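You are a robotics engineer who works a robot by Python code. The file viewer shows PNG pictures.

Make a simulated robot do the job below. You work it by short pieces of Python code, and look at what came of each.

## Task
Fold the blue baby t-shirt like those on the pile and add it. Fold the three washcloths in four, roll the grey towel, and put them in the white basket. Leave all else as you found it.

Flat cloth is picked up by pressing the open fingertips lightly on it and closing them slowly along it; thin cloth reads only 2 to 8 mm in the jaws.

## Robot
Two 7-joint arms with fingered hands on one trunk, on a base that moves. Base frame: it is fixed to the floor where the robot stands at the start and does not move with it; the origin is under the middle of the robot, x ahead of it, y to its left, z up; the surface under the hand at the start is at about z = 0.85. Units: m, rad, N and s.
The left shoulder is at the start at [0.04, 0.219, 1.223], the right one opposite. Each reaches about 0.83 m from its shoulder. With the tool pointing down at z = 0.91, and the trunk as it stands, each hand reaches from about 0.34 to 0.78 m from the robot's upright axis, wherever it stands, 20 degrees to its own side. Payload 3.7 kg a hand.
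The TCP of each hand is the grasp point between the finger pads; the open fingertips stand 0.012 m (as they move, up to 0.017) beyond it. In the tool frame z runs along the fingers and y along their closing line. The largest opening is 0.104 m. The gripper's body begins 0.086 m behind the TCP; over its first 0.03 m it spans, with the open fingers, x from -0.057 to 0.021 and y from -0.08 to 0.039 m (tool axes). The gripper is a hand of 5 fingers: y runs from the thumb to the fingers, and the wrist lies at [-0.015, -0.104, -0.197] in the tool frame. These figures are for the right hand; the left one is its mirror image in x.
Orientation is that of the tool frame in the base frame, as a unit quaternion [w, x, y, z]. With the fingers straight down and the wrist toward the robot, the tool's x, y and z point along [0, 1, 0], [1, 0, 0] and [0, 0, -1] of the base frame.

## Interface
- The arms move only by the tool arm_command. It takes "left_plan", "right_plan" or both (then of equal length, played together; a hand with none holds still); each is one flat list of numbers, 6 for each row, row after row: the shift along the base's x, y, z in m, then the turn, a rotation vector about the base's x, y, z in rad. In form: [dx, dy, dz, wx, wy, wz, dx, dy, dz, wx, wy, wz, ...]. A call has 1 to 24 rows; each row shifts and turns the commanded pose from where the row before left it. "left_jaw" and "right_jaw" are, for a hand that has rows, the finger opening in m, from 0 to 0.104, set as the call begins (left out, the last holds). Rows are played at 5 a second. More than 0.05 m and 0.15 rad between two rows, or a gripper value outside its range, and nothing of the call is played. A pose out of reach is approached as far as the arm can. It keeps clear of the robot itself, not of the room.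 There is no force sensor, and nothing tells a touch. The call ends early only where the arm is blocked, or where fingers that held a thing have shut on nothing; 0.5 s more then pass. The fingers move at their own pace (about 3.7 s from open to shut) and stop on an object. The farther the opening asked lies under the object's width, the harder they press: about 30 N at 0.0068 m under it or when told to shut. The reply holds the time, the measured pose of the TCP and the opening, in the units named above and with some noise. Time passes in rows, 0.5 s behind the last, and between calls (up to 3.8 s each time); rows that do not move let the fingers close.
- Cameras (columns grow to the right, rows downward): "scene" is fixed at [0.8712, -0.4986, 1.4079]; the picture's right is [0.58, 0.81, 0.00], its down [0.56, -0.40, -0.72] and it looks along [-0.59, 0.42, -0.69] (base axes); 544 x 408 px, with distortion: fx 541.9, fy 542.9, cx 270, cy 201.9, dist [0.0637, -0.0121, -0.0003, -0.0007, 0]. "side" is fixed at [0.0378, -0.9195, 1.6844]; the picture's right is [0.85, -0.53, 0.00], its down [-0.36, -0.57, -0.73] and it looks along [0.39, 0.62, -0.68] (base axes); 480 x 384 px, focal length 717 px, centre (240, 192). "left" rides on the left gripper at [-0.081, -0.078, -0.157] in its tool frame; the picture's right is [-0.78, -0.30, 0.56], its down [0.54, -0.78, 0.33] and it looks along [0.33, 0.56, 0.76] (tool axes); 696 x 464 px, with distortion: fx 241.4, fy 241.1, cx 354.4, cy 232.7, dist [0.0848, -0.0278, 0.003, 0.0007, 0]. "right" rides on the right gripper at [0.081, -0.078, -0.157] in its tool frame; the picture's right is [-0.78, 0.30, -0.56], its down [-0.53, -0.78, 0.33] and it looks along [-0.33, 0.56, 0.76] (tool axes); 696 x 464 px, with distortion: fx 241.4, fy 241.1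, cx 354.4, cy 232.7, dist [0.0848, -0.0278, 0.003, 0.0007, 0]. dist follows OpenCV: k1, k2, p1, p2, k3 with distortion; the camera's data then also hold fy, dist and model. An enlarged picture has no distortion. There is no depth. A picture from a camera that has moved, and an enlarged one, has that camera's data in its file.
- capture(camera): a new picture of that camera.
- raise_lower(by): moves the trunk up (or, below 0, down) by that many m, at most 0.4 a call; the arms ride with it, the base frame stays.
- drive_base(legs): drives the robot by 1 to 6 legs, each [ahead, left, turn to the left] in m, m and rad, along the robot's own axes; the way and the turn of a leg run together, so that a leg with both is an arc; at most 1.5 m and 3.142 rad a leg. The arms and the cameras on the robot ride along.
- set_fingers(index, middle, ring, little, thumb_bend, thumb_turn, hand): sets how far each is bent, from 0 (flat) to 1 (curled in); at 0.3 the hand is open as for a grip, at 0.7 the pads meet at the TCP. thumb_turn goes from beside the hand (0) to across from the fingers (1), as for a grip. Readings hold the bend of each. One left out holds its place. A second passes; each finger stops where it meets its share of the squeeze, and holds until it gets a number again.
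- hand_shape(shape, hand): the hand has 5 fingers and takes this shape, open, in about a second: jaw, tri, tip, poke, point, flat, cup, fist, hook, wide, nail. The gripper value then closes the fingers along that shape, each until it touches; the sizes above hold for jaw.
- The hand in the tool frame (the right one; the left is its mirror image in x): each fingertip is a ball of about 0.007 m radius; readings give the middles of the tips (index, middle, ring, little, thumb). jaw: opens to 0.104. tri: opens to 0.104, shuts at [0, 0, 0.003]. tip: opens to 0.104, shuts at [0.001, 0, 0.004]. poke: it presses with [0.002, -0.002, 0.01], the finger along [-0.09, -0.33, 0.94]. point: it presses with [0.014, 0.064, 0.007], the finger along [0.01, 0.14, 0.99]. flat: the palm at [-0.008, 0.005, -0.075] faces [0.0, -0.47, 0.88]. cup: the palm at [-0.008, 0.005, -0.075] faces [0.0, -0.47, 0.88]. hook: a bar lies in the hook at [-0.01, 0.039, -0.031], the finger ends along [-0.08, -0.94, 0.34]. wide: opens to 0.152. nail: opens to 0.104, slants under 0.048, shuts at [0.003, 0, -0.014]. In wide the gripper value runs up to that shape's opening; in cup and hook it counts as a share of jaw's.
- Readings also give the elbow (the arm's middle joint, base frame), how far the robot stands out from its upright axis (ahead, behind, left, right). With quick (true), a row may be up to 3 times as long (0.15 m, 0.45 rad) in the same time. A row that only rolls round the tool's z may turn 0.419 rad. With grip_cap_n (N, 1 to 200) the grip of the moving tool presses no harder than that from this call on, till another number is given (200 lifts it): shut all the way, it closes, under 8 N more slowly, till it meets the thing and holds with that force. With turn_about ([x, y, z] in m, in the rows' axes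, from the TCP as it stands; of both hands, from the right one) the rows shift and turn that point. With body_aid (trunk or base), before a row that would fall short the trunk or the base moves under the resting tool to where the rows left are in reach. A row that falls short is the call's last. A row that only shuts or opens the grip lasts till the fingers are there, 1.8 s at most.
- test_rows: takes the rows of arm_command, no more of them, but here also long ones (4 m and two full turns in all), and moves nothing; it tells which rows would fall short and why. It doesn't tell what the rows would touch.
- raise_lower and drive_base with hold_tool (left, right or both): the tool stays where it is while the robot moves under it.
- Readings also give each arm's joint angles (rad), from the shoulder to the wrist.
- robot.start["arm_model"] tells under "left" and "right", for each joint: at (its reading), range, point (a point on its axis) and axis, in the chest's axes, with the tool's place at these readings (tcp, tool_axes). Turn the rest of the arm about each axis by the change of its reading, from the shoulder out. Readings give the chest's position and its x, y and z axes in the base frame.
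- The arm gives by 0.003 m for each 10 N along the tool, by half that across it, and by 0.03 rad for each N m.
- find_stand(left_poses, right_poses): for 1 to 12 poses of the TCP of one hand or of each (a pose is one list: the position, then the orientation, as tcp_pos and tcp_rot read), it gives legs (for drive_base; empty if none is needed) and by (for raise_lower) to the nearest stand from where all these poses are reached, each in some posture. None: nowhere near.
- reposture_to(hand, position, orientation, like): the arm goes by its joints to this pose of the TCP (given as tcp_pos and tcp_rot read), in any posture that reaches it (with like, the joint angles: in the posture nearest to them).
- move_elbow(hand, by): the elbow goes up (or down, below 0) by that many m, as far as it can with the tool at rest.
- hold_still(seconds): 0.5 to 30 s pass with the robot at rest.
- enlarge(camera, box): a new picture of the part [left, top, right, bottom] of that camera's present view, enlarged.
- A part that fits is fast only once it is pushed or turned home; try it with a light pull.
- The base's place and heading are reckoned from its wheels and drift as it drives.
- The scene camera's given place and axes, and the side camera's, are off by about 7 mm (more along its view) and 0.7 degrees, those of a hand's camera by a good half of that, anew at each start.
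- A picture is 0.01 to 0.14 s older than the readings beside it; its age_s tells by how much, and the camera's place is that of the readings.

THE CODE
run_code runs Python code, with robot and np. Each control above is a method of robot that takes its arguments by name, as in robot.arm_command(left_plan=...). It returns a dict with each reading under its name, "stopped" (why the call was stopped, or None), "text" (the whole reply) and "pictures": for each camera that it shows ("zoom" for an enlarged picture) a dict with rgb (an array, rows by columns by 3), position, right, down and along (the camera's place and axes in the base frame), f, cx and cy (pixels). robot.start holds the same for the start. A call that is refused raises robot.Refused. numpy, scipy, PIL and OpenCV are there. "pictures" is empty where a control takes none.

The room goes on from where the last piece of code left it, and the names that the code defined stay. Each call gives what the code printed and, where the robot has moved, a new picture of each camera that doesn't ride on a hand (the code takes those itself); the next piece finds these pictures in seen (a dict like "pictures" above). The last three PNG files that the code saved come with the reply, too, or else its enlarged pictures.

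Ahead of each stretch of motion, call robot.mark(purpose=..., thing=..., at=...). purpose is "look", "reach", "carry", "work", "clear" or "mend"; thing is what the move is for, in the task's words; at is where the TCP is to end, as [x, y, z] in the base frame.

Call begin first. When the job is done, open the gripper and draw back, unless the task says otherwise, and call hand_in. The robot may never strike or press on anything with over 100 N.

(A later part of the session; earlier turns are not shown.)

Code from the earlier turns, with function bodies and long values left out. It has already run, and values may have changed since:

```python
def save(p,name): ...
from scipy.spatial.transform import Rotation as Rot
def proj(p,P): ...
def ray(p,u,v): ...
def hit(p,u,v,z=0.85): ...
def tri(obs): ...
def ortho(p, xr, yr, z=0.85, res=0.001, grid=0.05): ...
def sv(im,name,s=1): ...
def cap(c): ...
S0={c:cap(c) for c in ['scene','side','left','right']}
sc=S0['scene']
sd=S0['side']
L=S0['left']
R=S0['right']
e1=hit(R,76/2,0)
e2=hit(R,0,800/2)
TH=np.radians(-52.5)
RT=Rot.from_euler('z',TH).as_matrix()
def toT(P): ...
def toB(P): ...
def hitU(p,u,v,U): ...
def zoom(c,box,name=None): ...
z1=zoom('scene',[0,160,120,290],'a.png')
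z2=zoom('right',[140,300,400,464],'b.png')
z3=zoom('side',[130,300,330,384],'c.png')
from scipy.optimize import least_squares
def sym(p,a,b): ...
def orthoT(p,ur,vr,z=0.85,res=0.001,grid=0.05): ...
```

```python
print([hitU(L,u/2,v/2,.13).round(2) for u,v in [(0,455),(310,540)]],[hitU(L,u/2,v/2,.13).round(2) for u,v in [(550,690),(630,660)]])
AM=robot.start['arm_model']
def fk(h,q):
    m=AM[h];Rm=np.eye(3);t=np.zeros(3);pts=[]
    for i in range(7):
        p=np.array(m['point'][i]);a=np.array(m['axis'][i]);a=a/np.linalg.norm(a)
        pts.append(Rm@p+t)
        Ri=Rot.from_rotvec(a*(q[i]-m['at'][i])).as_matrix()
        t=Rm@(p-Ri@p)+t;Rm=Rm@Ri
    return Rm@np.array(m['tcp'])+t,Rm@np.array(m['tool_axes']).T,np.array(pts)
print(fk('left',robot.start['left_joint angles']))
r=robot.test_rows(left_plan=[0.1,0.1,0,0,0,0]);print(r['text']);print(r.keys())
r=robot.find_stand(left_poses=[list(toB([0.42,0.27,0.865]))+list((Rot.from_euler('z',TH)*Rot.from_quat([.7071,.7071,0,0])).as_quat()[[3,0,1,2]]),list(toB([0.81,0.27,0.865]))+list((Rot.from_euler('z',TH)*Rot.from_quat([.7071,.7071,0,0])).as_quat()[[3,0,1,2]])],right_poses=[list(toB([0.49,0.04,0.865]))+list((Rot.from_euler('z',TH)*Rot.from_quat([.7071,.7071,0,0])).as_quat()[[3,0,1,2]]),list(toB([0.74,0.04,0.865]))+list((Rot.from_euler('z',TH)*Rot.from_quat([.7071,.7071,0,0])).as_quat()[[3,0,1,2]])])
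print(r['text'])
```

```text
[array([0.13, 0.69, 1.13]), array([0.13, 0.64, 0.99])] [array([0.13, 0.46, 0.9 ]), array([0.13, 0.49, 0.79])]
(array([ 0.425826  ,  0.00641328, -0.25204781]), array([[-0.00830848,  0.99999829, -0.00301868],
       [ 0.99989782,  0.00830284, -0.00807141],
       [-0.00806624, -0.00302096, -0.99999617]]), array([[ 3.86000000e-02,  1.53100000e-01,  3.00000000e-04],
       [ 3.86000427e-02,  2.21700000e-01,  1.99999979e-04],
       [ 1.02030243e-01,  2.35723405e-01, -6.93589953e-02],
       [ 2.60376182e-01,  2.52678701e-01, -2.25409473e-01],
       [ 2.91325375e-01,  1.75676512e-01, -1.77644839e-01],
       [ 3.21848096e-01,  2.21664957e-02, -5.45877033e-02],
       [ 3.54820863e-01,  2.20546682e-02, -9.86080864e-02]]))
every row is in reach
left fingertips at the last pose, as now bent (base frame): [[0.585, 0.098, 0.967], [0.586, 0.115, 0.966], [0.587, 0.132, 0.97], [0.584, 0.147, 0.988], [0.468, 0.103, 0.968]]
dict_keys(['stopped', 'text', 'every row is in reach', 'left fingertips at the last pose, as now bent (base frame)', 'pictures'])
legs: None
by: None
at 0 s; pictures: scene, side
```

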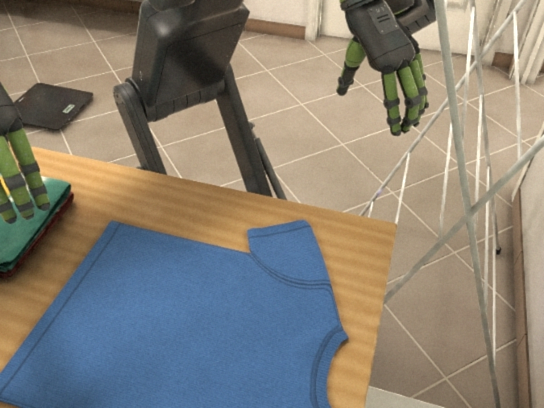

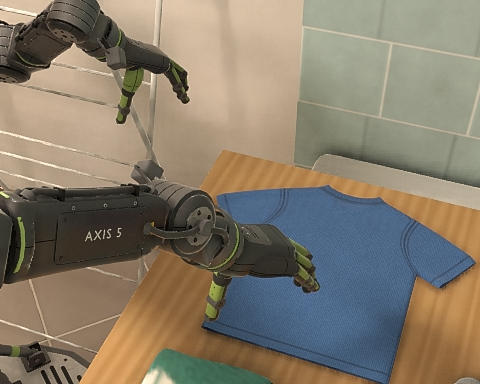

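```python
RDOWN=np.array([[0,1,0],[1,0,0],[0,0,-1.]])
def Rz(a): return Rot.from_euler('z',a,degrees=True).as_matrix()
def Ry(a): return Rot.from_euler('y',a,degrees=True).as_matrix()
def Rx(a): return Rot.from_euler('x',a,degrees=True).as_matrix()
def ik(h,p,Rm,q0,w=0.0,qref=None):
    rg=np.array(AM[h]['range']);q0=np.clip(q0,rg[:,0]+.031,rg[:,1]-.031)
    if qref is None:qref=q0
    def f(q):
        a,b,_=fk(h,q);return np.r_[a-p,0.3*Rot.from_matrix(b@Rm.T).as_rotvec(),(w+1e-4)*(q-qref)]
    r=least_squares(f,q0,bounds=(rg[:,0]+.03,rg[:,1]-.03),max_nfev=60)
    return r.x,np.linalg.norm(r.fun[:6])
rng=np.random.default_rng(0)
def sols(h,PT,RTl,base,n=14,zc=1.222):
    Rb=Rz(base[2]);o=np.array([base[0],base[1],zc])
    p=Rb.T@(np.array(PT)-o);Rm=Rb.T@RTl;rg=np.array(AM[h]['range']);out=[]
    for i in range(n):
        q0=np.array([rng.uniform(0,1.5),rng.uniform(0,2),rng.uniform(-1.5,0),rng.uniform(.8,2.2),rng.uniform(-.5,1.5),rng.uniform(-1.5,0),rng.uniform(-.5,1)])
        q,e=ik(h,p,Rm,q0)
        if e<0.002: out.append((q,Rb@fk(h,q)[2][3]+o))
    return sorted(out,key=lambda s:s[1][2])
np.set_printoptions(precision=3,suppress=True,linewidth=160)
for base in [(0.13,-0.08,0),(0.17,-0.1,0)]:
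  print(base)
  for h,P in [('left',[.42,.27,.862]),('left',[.81,.27,.862]),('right',[.49,.04,.862]),('right',[.74,.04,.862])]:
    s=sols(h,P,RDOWN,base)
    print(h,P,len(s))
    for k in ([0,len(s)//2,-1] if s else []): print('    ',s[k][0],s[k][1])
```

```text
(0.13, -0.08, 0)
left [0.42, 0.27, 0.862] 14
     [-0.638  0.601  0.413  2.39   0.612 -1.176  0.204] [0.03  0.327 1.004]
     [ 0.4    1.695 -1.26   2.39   0.099 -0.703  1.532] [0.166 0.459 1.243]
     [ 0.066  1.718 -0.954  2.39   0.052 -0.699  1.615] [0.178 0.458 1.252]
left [0.81, 0.27, 0.862] 14
     [ 0.917  0.416 -0.389  0.784  0.585 -0.986 -0.049] [0.413 0.262 1.059]
     [ 1.032  0.554 -0.882  0.784  0.916 -0.859  0.121] [0.414 0.295 1.091]
     [ 1.146  0.608 -1.222  0.784  1.131 -0.758  0.206] [0.419 0.307 1.117]
right [0.49, 0.04, 0.862] 14
     [ 0.232 -0.255 -0.981  1.755 -0.483 -1.702  0.851] [ 0.249 -0.201  0.931]
     [ 0.855 -0.039 -1.51   1.755  0.213 -1.801  1.559] [ 0.408 -0.265  1.017]
     [ 1.314 -0.104 -1.907  1.755  0.658 -1.586  2.014] [ 0.47  -0.245  1.137]
right [0.74, 0.04, 0.862] 14
     [ 1.011 -0.33  -0.936  0.66   0.122 -1.139  0.922] [ 0.425 -0.179  1.077]
     [ 1.127 -0.275 -1.28   0.66   0.435 -1.102  1.064] [ 0.442 -0.192  1.1  ]
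     [ 1.262 -0.261 -1.647  0.66   0.769 -1.022  1.198] [ 0.455 -0.196  1.13 ]
(0.17, -0.1, 0)
left [0.42, 0.27, 0.862] 14
     [-0.712  0.385  0.613  2.419  0.733 -1.212 -0.077] [0.032 0.251 0.992]
     [ 0.76   1.822 -1.723  2.418 -0.058 -0.601  1.579] [0.165 0.434 1.263]
     [ 0.311  1.826 -1.342  2.418 -0.195 -0.616  1.787] [0.194 0.434 1.281]
left [0.81, 0.27, 0.862] 14
     [ 0.766  0.544 -0.385  1.052  0.641 -1.057  0.025] [0.413 0.279 1.037]
     [ 0.919  0.717 -0.864  1.052  0.908 -0.896  0.222] [0.415 0.318 1.081]
     [ 1.091  0.788 -1.245  1.052  1.087 -0.765  0.336] [0.422 0.333 1.118]
right [0.49, 0.04, 0.862] 14
     [ 0.131 -0.306 -1.053  1.769 -0.597 -1.718  0.868] [ 0.258 -0.205  0.929]
     [ 0.559 -0.145 -1.366  1.769 -0.119 -1.89   1.33 ] [ 0.377 -0.252  0.962]
     [ 1.157 -0.161 -1.826  1.768  0.544 -1.75   1.975] [ 0.491 -0.247  1.094]
right [0.74, 0.04, 0.862] 14
     [ 0.846 -0.369 -0.797  0.865 -0.108 -1.271  0.889] [ 0.436 -0.189  1.041]
     [ 1.03  -0.258 -1.218  0.865  0.291 -1.25   1.124] [ 0.471 -0.218  1.074]
     [ 1.193 -0.228 -1.547  0.865  0.594 -1.176  1.292] [ 0.492 -0.226  1.111]
at 0 s; pictures: none, as the robot has not moved
```

```python
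ST=dict(robot.start); CMD={}
def q2R(q): return Rot.from_quat([q[1],q[2],q[3],q[0]]).as_matrix()
def R2q(Rm): return list(Rot.from_matrix(Rm).as_quat()[[3,0,1,2]])
def meas(h): return toT(ST[h+'_tcp_pos']), RT.T@q2R(ST[h+'_tcp_rot'])
def sync(hs=('left','right')):
    for h in hs: CMD[h]=meas(h)
sync()
def upd(r):
    for k,v in r.items():
        if k not in('pictures',): ST[k]=v
    if r.get('stopped'): print('STOPPED',r['stopped'])
    return r
def baseT():
    x,y,a=ST['robot x, y, heading'];return np.r_[toT([x,y,0])[:2],np.degrees(a-TH)]
def show(hs=('left','right')):
    for h in hs:
        p,Rm=meas(h)
        print(h,'p',np.round(p,4).tolist(),'err',np.round((p-CMD[h][0])*1000,1),'rot',np.round(np.degrees(Rot.from_matrix(Rm@RDOWN.T).as_rotvec()),1),'open',ST[h+'_opening'],'elbow',toT(ST[h+'_elbow']),'q',ST[h+'_joint angles'],'bend',ST[h+'_bend'])
    print('t',ST['t'],'base',baseT(),'chest z',ST['chest position'][2])
def rows_of(h,poses,start=None):
    p0,R0=start or CMD[h];out=[]
    for p,Rm in poses:
        out.append(np.r_[toB(np.array(p)-p0),toB(Rot.from_matrix(Rm@R0.T).as_rotvec())]);p0,R0=np.array(p,float),Rm
    return np.array(out)
def play(left=None,right=None,lj=None,rj=None,**kw):
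    P={h:v for h,v in(('left',left),('right',right)) if v is not None}
    n=max(len(v) for v in P.values())
    for h in P: P[h]=list(P[h])+[P[h][-1]]*(n-len(P[h]))
    nch=int(np.ceil(n/24));sz=int(np.ceil(n/nch))
    for i in range(0,n,sz):
        a=dict(kw)
        for h in P: a[h+'_plan']=[float(x) for x in rows_of(h,P[h][i:i+sz]).ravel()]
        if i==0:
            if lj is not None:a['left_jaw']=float(lj)
            if rj is not None:a['right_jaw']=float(rj)
        r=upd(robot.arm_command(**a))
        for h in P: CMD[h]=(np.array(P[h][min(i+sz,n)-1][0],float),P[h][min(i+sz,n)-1][1])
        if r.get('stopped'):
            print(r['text']);sync(P.keys());return r
    return r
def test(left=None,right=None):
    a={}
    P={h:v for h,v in(('left',left),('right',right)) if v is not None}
    n=max(len(v) for v in P.values())
    for h in P:
        v=list(P[h])+[P[h][-1]]*(n-len(P[h]));a[h+'_plan']=[float(x) for x in rows_of(h,v).ravel()]
    t=robot.test_rows(**a)['text'];return '\n'.join(l for l in t.split('\n') if 'fingertips at the last' not in l)
from scipy.interpolate import PchipInterpolator
def path(h,wps,n=None,v=0.035,w=0.10,start=None,ease=True):
    """smooth path through waypoints [(p,R)], from the commanded pose"""
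    W=[start or CMD[h]]+[(np.array(p,float),Rm) for p,Rm in wps]
    R0=W[0][1];rv=[np.zeros(3)]
    P=np.array([p for p,_ in W]);RV=np.array([Rot.from_matrix(Rm@R0.T).as_rotvec() for _,Rm in W])
    d=np.maximum(np.maximum(np.linalg.norm(np.diff(P,axis=0),axis=1)/v,np.linalg.norm(np.diff(RV,axis=0),axis=1)/w),1e-3)
    s=np.r_[0,np.cumsum(d)]
    if n is None:n=max(2,int(np.ceil(s[-1]*(1.15 if ease else 1))))
    t=np.linspace(0,1,n+1)[1:]
    if ease:t=0.6*t+0.4*(0.5-0.5*np.cos(np.pi*t))
    F=PchipInterpolator(s,np.c_[P,RV])(t*s[-1])
    return [(f[:3],Rot.from_rotvec(f[3:]).as_matrix()@R0) for f in F]
def both(lw,rw,**k):
    n=k.pop('n',None) or max(len(path('left',lw,**k)),len(path('right',rw,**k)))
    return dict(left=path('left',lw,n=n,**k),right=path('right',rw,n=n,**k))
def mark(purpose,thing,at): robot.mark(purpose=purpose,thing=thing,at=[float(x) for x in toB(at)])
def leg_to(U,V,hd):
    b=baseT();th=np.radians(hd-b[2]);D=Rz(-b[2])@np.array([U-b[0],V-b[1],0])
    k=1 if abs(th)<1e-4 else (th/2)/np.sin(th/2)
    v=k*Rz(-np.degrees(th)/2)@D
    return [float(v[0]),float(v[1]),float(th)]
p,Rm=CMD['right']
tgt=p+toT([0.02,0.04,0.12])
mark('look','washcloths, towel and basket on the board',tgt)
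play(right=path('right',[(tgt,Rm)]))
show()
lg=leg_to(0.08,-0.08,0);print(lg)
mark('reach','blue baby t-shirt',[0.08+0.428,-0.08,0.969])
r=upd(robot.drive_base(legs=[lg]));sync();show()
def hc(hs=('left','right'),s=2):
    out={}
    for h in hs:
        out[h]=cap(h);sv(out[h]['rgb'],h+'.png',s)
    return out
S1=hc()
```

```text
left p [0.2594, 0.3408, 0.9689] err [ 0.7 -0.2  0. ] rot [-0.2  0.2 53. ] open 0.1035 elbow [-0.039  0.36   0.997] q [0.74, 0.147, -0.934, 2.049, 0.182, -1.986, 1.014] bend [0.3, 0.3, 0.3, 0.3, 0.3, 0.97]
right p [0.547, 0.0293, 1.1307] err [0.1 0.  0.3] rot [ 0.2  0.6 52.5] open 0.1038 elbow [ 0.372 -0.327  1.365] q [0.581, 2.126, -0.513, 2.183, 1.798, -0.815, 0.391] bend [0.3, 0.3, 0.3, 0.3, 0.3, 0.97]
t 1.6 base [-0.002  0.001 52.385] chest z 1.222
[0.038785740881932075, -0.11296230477392816, -0.9142978572970231]
left p [0.5104, -0.0796, 0.9688] err [0. 0. 0.] rot [-0.3  0.3  0.4] open 0.1035 elbow [0.344 0.167 0.997] q [0.738, 0.15, -0.932, 2.054, 0.183, -1.986, 1.014] bend [0.3, 0.3, 0.3, 0.3, 0.3, 0.97]
right p [0.4387, -0.4985, 1.131] err [0. 0. 0.] rot [ 0.2  0.3 -0.3] open 0.1038 elbow [ 0.05  -0.577  1.366] q [0.581, 2.129, -0.515, 2.189, 1.791, -0.81, 0.403] bend [0.3, 0.3, 0.3, 0.3, 0.3, 0.97]
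t 4.6 base [ 0.079 -0.085  0.189] chest z 1.2221
at 5 s; pictures: scene, side, left.png, right.png
```

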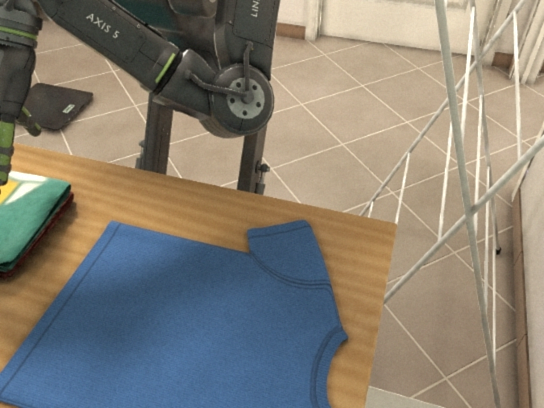

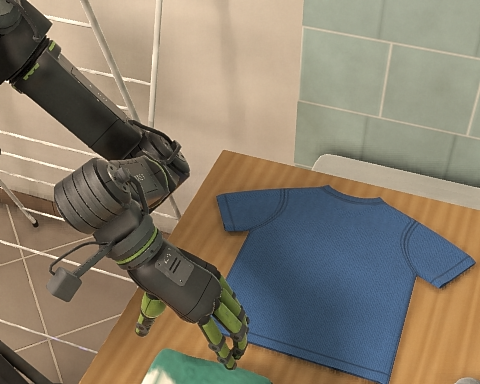

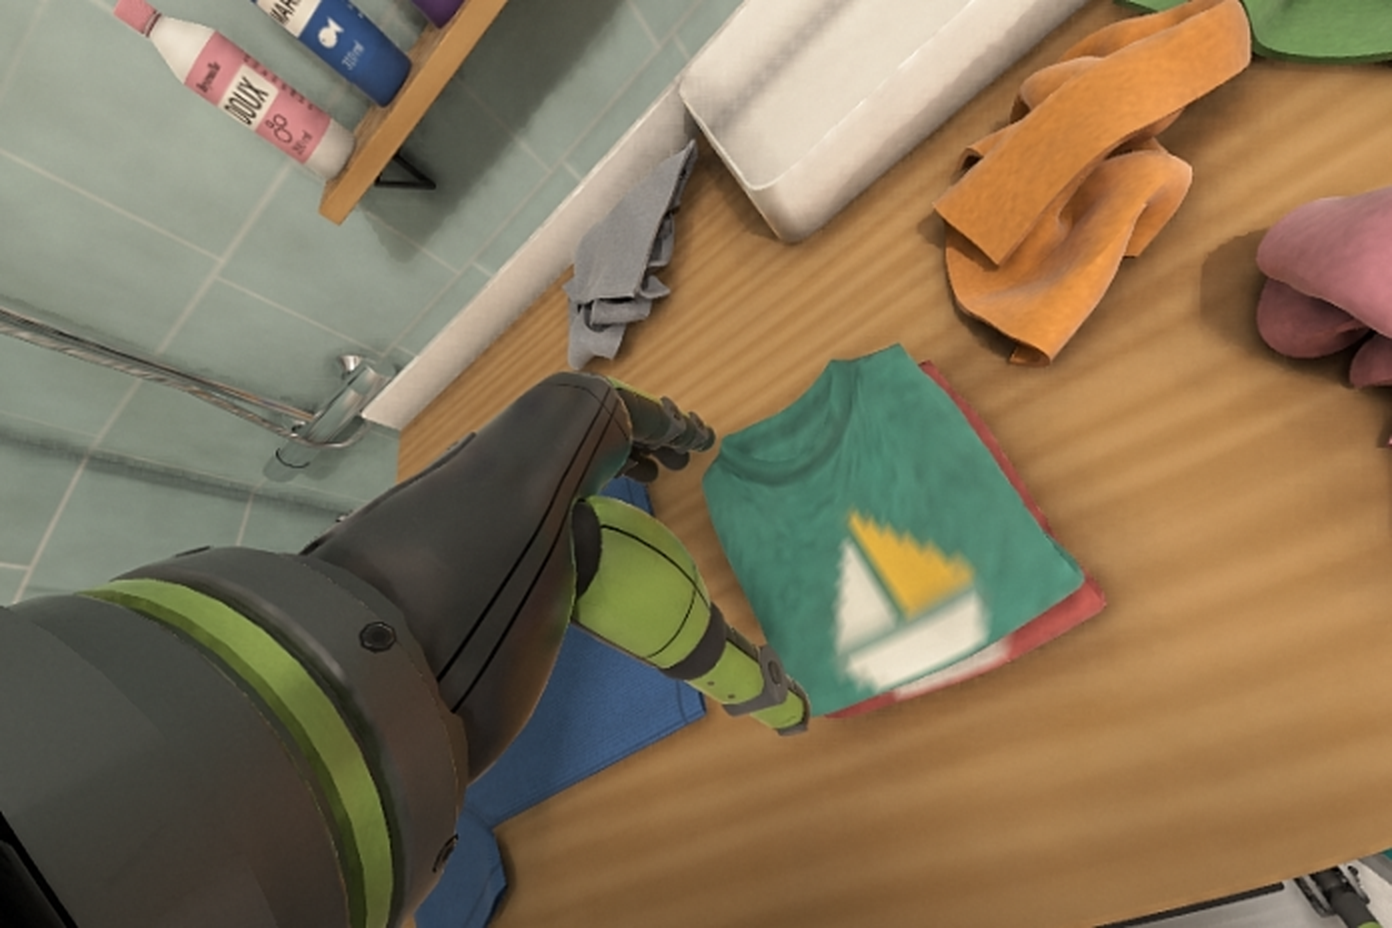

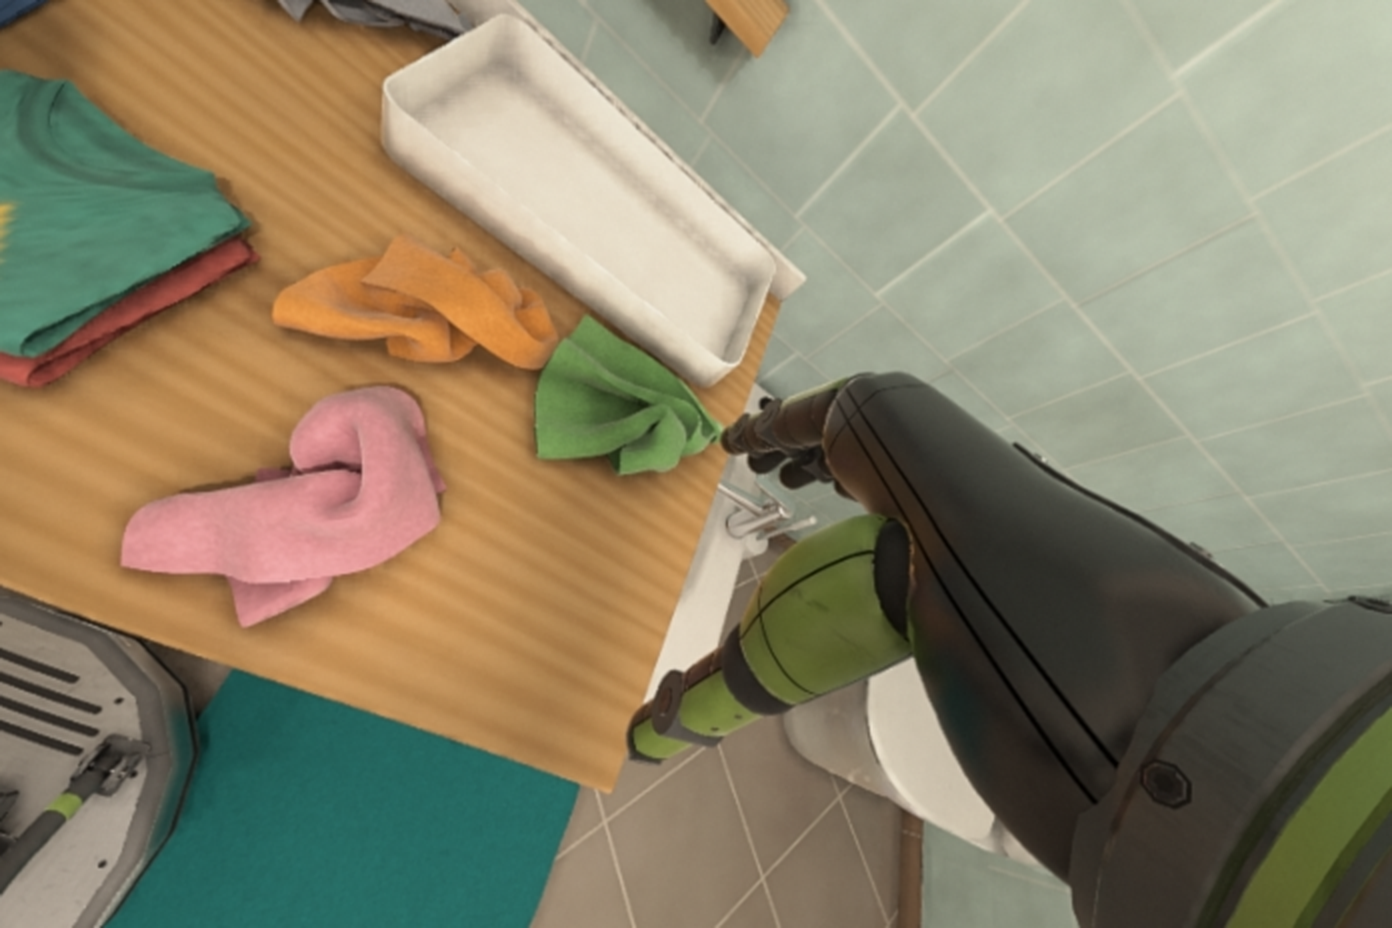

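```python
sv(orthoT(S1['right'],(0.3,1.1),(-0.95,0.15),z=0.86,res=0.0008),'a.png')
sv(orthoT(S1['left'],(0.3,1.1),(-0.7,0.3),z=0.86,res=0.0008),'b.png')
sv(orthoT(S1['right'],(-0.3,1.0),(-1.5,0.1),z=0.0,res=0.002,grid=0.1),'c.png')
```

```text
at 5 s; pictures: a.png, b.png, c.png
```

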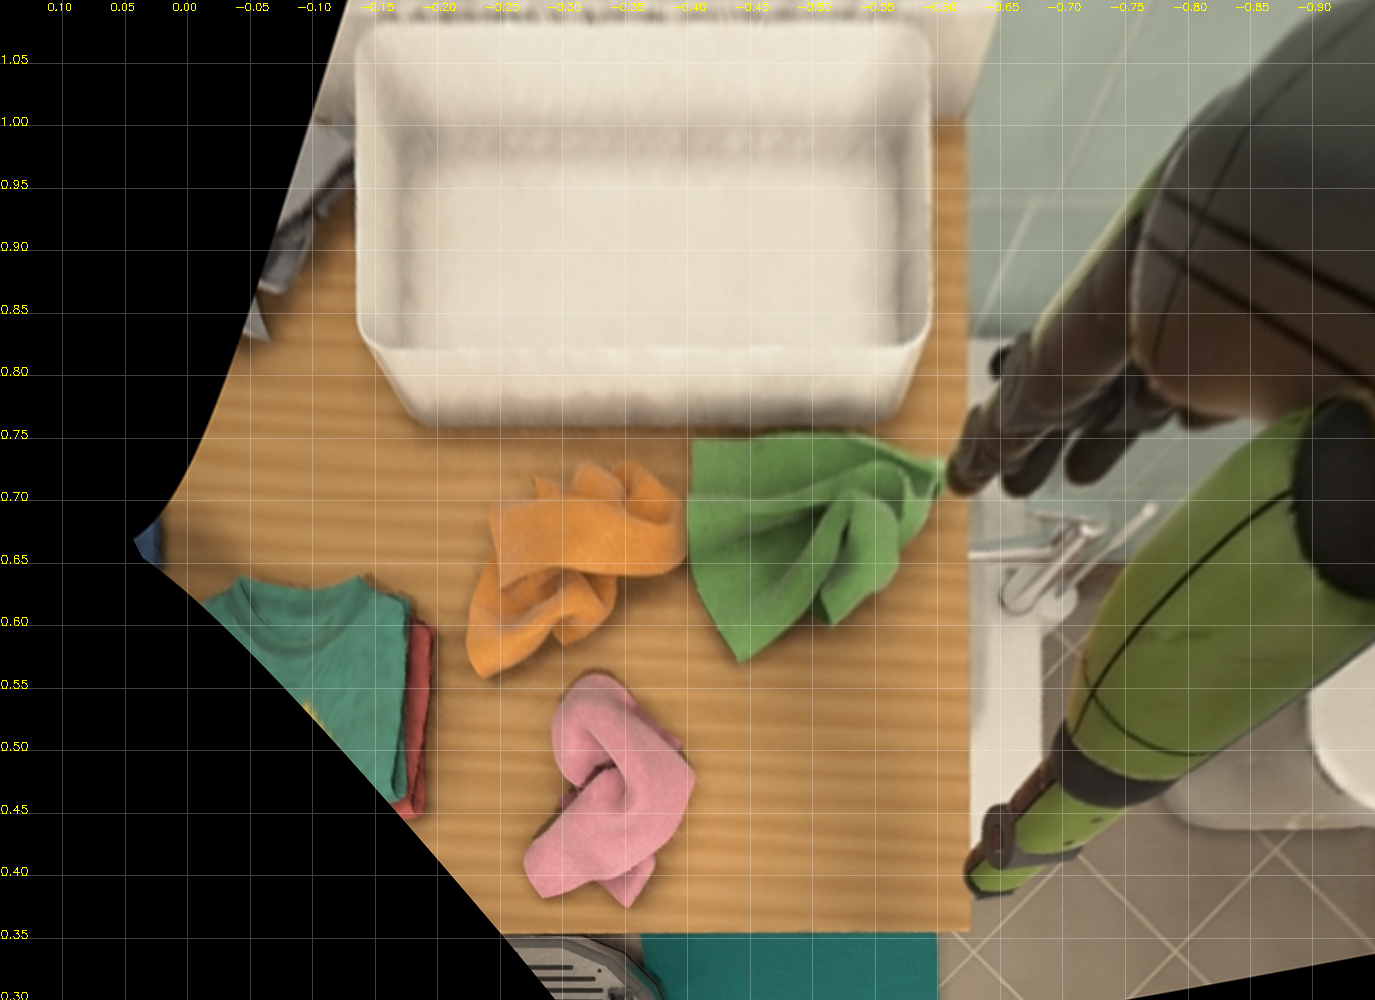

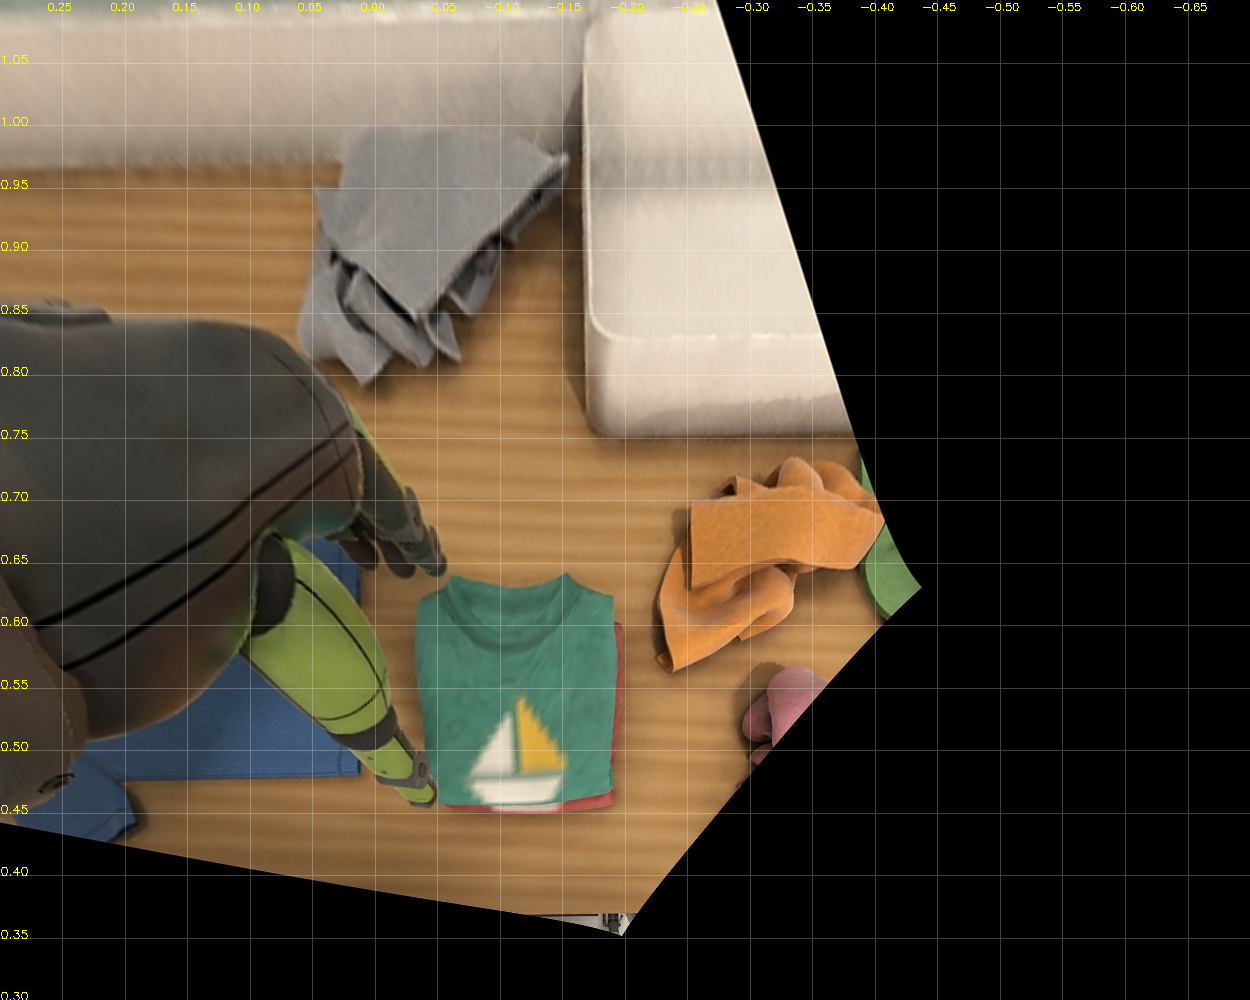

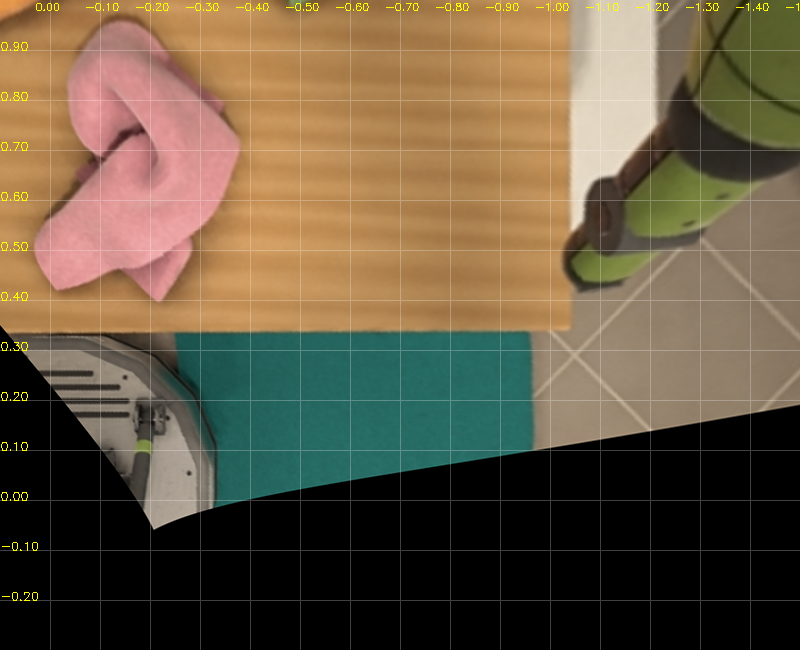

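```python
def chestT():
    return toT(ST['chest position']), RT.T@np.array(ST['chest axes']).T
def predict(h,poses,q=None,every=3,pr=True):
    o,Rc=chestT();q=np.array(ST[h+'_joint angles']) if q is None else q
    for i,(p,Rm) in enumerate(poses):
        q,e=ik(h,Rc.T@(p-o),Rc.T@Rm,q,w=0.003)
        if pr and (i%every==0 or i==len(poses)-1): print(i,np.round(p,3),'elb',Rc@fk(h,q)[2][3]+o,'q',q.round(2),'e %.4f'%e)
    return q
B=both([([0.46,0.15,0.96],RDOWN),([0.425,0.28,0.91],RDOWN)],[([0.48,-0.15,1.02],RDOWN),([0.495,0.04,0.92],RDOWN)])
print(len(B['left']));predict('left',B['left']);predict('right',B['right']);print(test(**B))
L1,R1=S1['left'],S1['right']
for n,o in [('far right',[(L1,901/2,345/2),(R1,215/2,176/2)]),('neck right',[(L1,835/2,361/2),(R1,68/2,82/2)]),('near right',[(L1,1085/2,580/2),(R1,25/2,350/2)])]:
    X,e=tri(o);print(n,toT(X),e)
print(toT(hit(L1,901/2,345/2,.885)),toT(hit(L1,1085/2,580/2,.885)),toT(hit(L1,703/2,480/2,.885)),toT(hit(L1,812/2,712/2,.885)),toT(hit(L1,835/2,361/2,.885)))
```

```text
20
0 [ 0.508 -0.067  0.969] elb [0.345 0.183 1.001] q [ 0.75  0.2  -0.94  2.08  0.22 -1.98  1.04] e 0.0000
3 [ 0.498 -0.019  0.968] elb [0.328 0.226 0.997] q [ 0.7   0.34 -0.87  2.21  0.28 -1.97  1.  ] e 0.0000
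6 [0.485 0.041 0.966] elb [0.295 0.283 1.   ] q [ 0.61  0.52 -0.75  2.33  0.37 -1.91  0.96] e 0.0000
9 [0.47  0.107 0.963] elb [0.244 0.347 1.017] q [ 0.46  0.76 -0.58  2.43  0.5  -1.77  0.92] e 0.0000
12 [0.455 0.171 0.957] elb [0.178 0.404 1.061] q [ 0.22  1.03 -0.34  2.46  0.64 -1.53  0.89] e 0.0000
15 [0.44  0.227 0.937] elb [0.116 0.435 1.113] q [-0.24  1.22  0.02  2.42  0.7  -1.22  0.85] e 0.0001
18 [0.428 0.269 0.916] elb [0.067 0.425 1.101] q [-0.57  1.12  0.34  2.35  0.74 -1.1   0.64] e 0.0000
19 [0.425 0.28  0.91 ] elb [0.056 0.422 1.099] q [-0.63  1.09  0.39  2.33  0.76 -1.07  0.58] e 0.0000
0 [ 0.441 -0.48   1.127] elb [ 0.059 -0.577  1.368] q [ 0.53  2.12 -0.46  2.23  1.74 -0.8   0.49] e 0.0000
3 [ 0.451 -0.408  1.11 ] elb [ 0.108 -0.575  1.384] q [ 0.22  2.11 -0.14  2.37  1.51 -0.8   0.91] e 0.0000
6 [ 0.462 -0.319  1.083] elb [ 0.2   -0.533  1.427] q [-0.27  2.31  0.3   2.46  1.25 -0.78  1.48] e 0.0000
9 [ 0.473 -0.22   1.048] elb [ 0.315 -0.471  1.412] q [-0.74  2.54  0.76  2.41  1.11 -1.    1.88] e 0.0000
12 [ 0.482 -0.124  1.009] elb [ 0.371 -0.468  1.332] q [-1.12  2.54  1.09  2.33  1.02 -1.19  1.86] e 0.0488
15 [ 0.489 -0.04   0.967] elb [ 0.371 -0.468  1.331] q [-1.12  2.54  1.03  2.31  0.95 -1.02  1.9 ] e 0.1286
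18 [0.494 0.024 0.93 ] elb [ 0.371 -0.468  1.33 ] q [-1.12  2.54  0.98  2.3   0.89 -0.91  1.94] e 0.1933
19 [0.495 0.04  0.92 ] elb [ 0.371 -0.469  1.33 ] q [-1.12  2.54  0.97  2.3   0.88 -0.88  1.95] e 0.2103
every row is in reach
far right [ 0.588 -0.184  0.922] [0.009, 0.009]
neck right [ 0.55  -0.157  0.986] [0.0062, 0.0062]
near right [ 0.461 -0.185  0.888] [0.0031, 0.0031]
[ 0.603 -0.188  0.885] [ 0.464 -0.186  0.885] [ 0.6   -0.048  0.885] [ 0.457 -0.061  0.885] [ 0.619 -0.155  0.885]
at 5 s; pictures: scene, side
```

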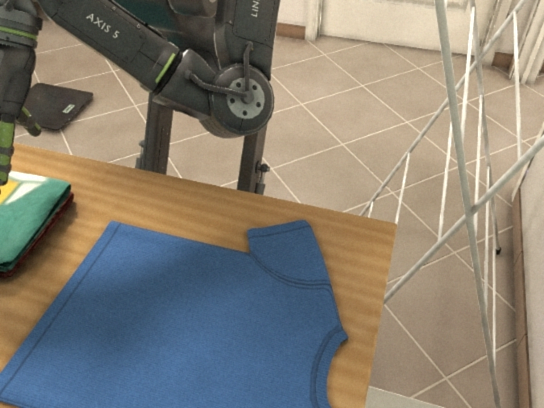

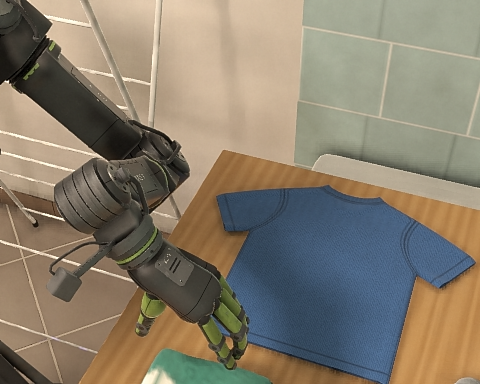

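```python
def family(h,p,Rm,zs,q0=None):
    o,Rc=chestT();rg=np.array(AM[h]['range']);out=[]
    q=np.array(ST[h+'_joint angles']) if q0 is None else np.array(q0)
    pc=Rc.T@(np.array(p)-o);Rl=Rc.T@Rm
    for z in zs:
        def f(q):
            a,b,pts=fk(h,q);return np.r_[a-pc,0.3*Rot.from_matrix(b@Rl.T).as_rotvec(),0.05*((Rc@pts[3]+o)[2]-z)]
        r=least_squares(f,np.clip(q,rg[:,0]+.031,rg[:,1]-.031),bounds=(rg[:,0]+.03,rg[:,1]-.03));q=r.x
        out.append(q);print(z,'q',q.round(2),'elb',Rc@fk(h,q)[2][3]+o,'e %.4f'%np.linalg.norm(r.fun[:6]))
    return out
def jpath(h,q1,n=6):
    o,Rc=chestT();q0=np.array(ST[h+'_joint angles'])
    for t in np.linspace(0,1,n):
        a,b,pts=fk(h,q0+(q1-q0)*t);print('%.1f'%t,'tcp',Rc@a+o,'elb',Rc@pts[3]+o,'wrist',Rc@pts[5]+o)
print('check of first move');q=np.array(robot.start['right_joint angles']);a,b,_=fk('right',q)
for t in np.linspace(0,1,8): q,e=ik('right',a+t*np.array([.02,.04,.12]),b,q,w=0.003)
print(q,fk('right',q)[2][3])
FL=family('left',[0.425,0.28,0.95],RDOWN,[1.05,1.0,0.97,0.95,0.93],q0=[-0.6,.6,.4,2.3,.6,-1.2,.2])
jpath('left',FL[3])
FR=family('right',[0.495,0.04,0.97],RDOWN,[1.2,1.15,1.1,1.05,1.0],q0=[.85,0,-1.5,1.75,.2,-1.8,1.5])
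jpath('right',FR[1])
```

```text
check of first move
[ 0.578  2.134 -0.518  2.188  1.794 -0.804  0.401] [-0.035 -0.49   0.146]
1.05 q [-0.43  0.93  0.46  2.38  0.85 -1.35  0.42] elb [0.063 0.397 1.05 ] e 0.0000
1.0 q [-0.29  0.75  0.46  2.38  0.81 -1.51  0.27] elb [0.075 0.359 1.   ] e 0.0000
0.97 q [-0.2   0.61  0.48  2.38  0.76 -1.63  0.16] elb [0.089 0.327 0.97 ] e 0.0000
0.95 q [-0.13  0.51  0.51  2.38  0.71 -1.71  0.06] elb [0.103 0.299 0.95 ] e 0.0000
0.93 q [-0.04  0.37  0.55  2.38  0.63 -1.82 -0.08] elb [0.126 0.261 0.93 ] e 0.0000
0.0 tcp [ 0.509 -0.078  0.97 ] elb [0.344 0.168 0.997] wrist [ 0.406 -0.063  1.167]
0.2 tcp [ 0.508 -0.026  0.957] elb [0.303 0.194 0.967] wrist [0.426 0.013 1.161]
0.4 tcp [0.503 0.042 0.944] elb [0.256 0.221 0.947] wrist [0.428 0.094 1.148]
0.6 tcp [0.487 0.119 0.934] elb [0.205 0.248 0.937] wrist [0.407 0.173 1.136]
0.8 tcp [0.461 0.201 0.934] elb [0.153 0.274 0.938] wrist [0.369 0.242 1.134]
1.0 tcp [0.425 0.28  0.95 ] elb [0.103 0.299 0.95 ] wrist [0.321 0.295 1.147]
1.2 q [ 1.51 -0.06 -1.69  1.73  0.86 -1.62  1.82] elb [ 0.437 -0.263  1.2  ] e 0.0000
1.15 q [ 1.34 -0.05 -1.54  1.73  0.7  -1.75  1.69] elb [ 0.43  -0.265  1.15 ] e 0.0000
1.1 q [ 1.16 -0.07 -1.39  1.73  0.51 -1.86  1.53] elb [ 0.413 -0.26   1.1  ] e 0.0000
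1.05 q [ 0.96 -0.12 -1.22  1.73  0.27 -1.95  1.31] elb [ 0.383 -0.244  1.05 ] e 0.0000
1.0 q [ 0.71 -0.24 -1.01  1.73 -0.08 -1.97  1.  ] elb [ 0.329 -0.208  1.   ] e 0.0000
0.0 tcp [ 0.438 -0.496  1.133] elb [ 0.05  -0.576  1.366] wrist [ 0.334 -0.511  1.33 ]
0.2 tcp [ 0.47  -0.453  1.043] elb [ 0.117 -0.618  1.252] wrist [ 0.39  -0.51   1.244]
0.4 tcp [ 0.507 -0.351  0.972] elb [ 0.218 -0.598  1.161] wrist [ 0.458 -0.43   1.176]
0.6 tcp [ 0.527 -0.218  0.938] elb [ 0.325 -0.521  1.113] wrist [ 0.5   -0.288  1.148]
0.8 tcp [ 0.523 -0.083  0.939] elb [ 0.404 -0.403  1.114] wrist [ 0.48  -0.122  1.154]
1.0 tcp [0.495 0.04  0.97 ] elb [ 0.43  -0.265  1.15 ] wrist [0.391 0.025 1.167]
at 5 s; pictures: none, as the robot has not moved
```

```python
def repost(h,p,Rm,like=None):
    a=dict(hand=h,position=[float(x) for x in toB(p)],orientation=[float(x) for x in R2q(RT@Rm)])
    if like is not None:a['like']=[float(x) for x in like]
    r=upd(robot.reposture_to(**a));CMD[h]=(np.array(p,float),Rm);return r
mark('reach','blue baby t-shirt',[0.425,0.28,0.95])
r=repost('left',[0.425,0.28,0.95],RDOWN,FL[4]);show(['left'])
mark('reach','blue baby t-shirt',[0.495,0.04,0.97])
r=repost('right',[0.495,0.04,0.97],RDOWN,FR[1]);show(['right'])
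S2=hc()
```

```text
left p [0.4253, 0.2798, 0.9495] err [ 0.3 -0.2 -0.5] rot [ 0.  -0.3  0.1] open 0.1035 elbow [0.077 0.348 0.991] q [-0.265, 0.703, 0.471, 2.379, 0.791, -1.543, 0.232] bend [0.3, 0.3, 0.3, 0.3, 0.3, 0.97]
t 7.4 base [ 0.079 -0.085  0.074] chest z 1.2222
right p [0.4948, 0.04, 0.9697] err [-0.2  0.  -0.3] rot [ 0.   0.1 -0.2] open 0.1038 elbow [ 0.435 -0.267  1.176] q [1.426, -0.049, -1.62, 1.742, 0.789, -1.693, 1.766] bend [0.3, 0.3, 0.3, 0.3, 0.3, 0.97]
t 12.9 base [ 0.079 -0.085  0.074] chest z 1.222
at 13 s; pictures: scene, side, left.png, right.png
```

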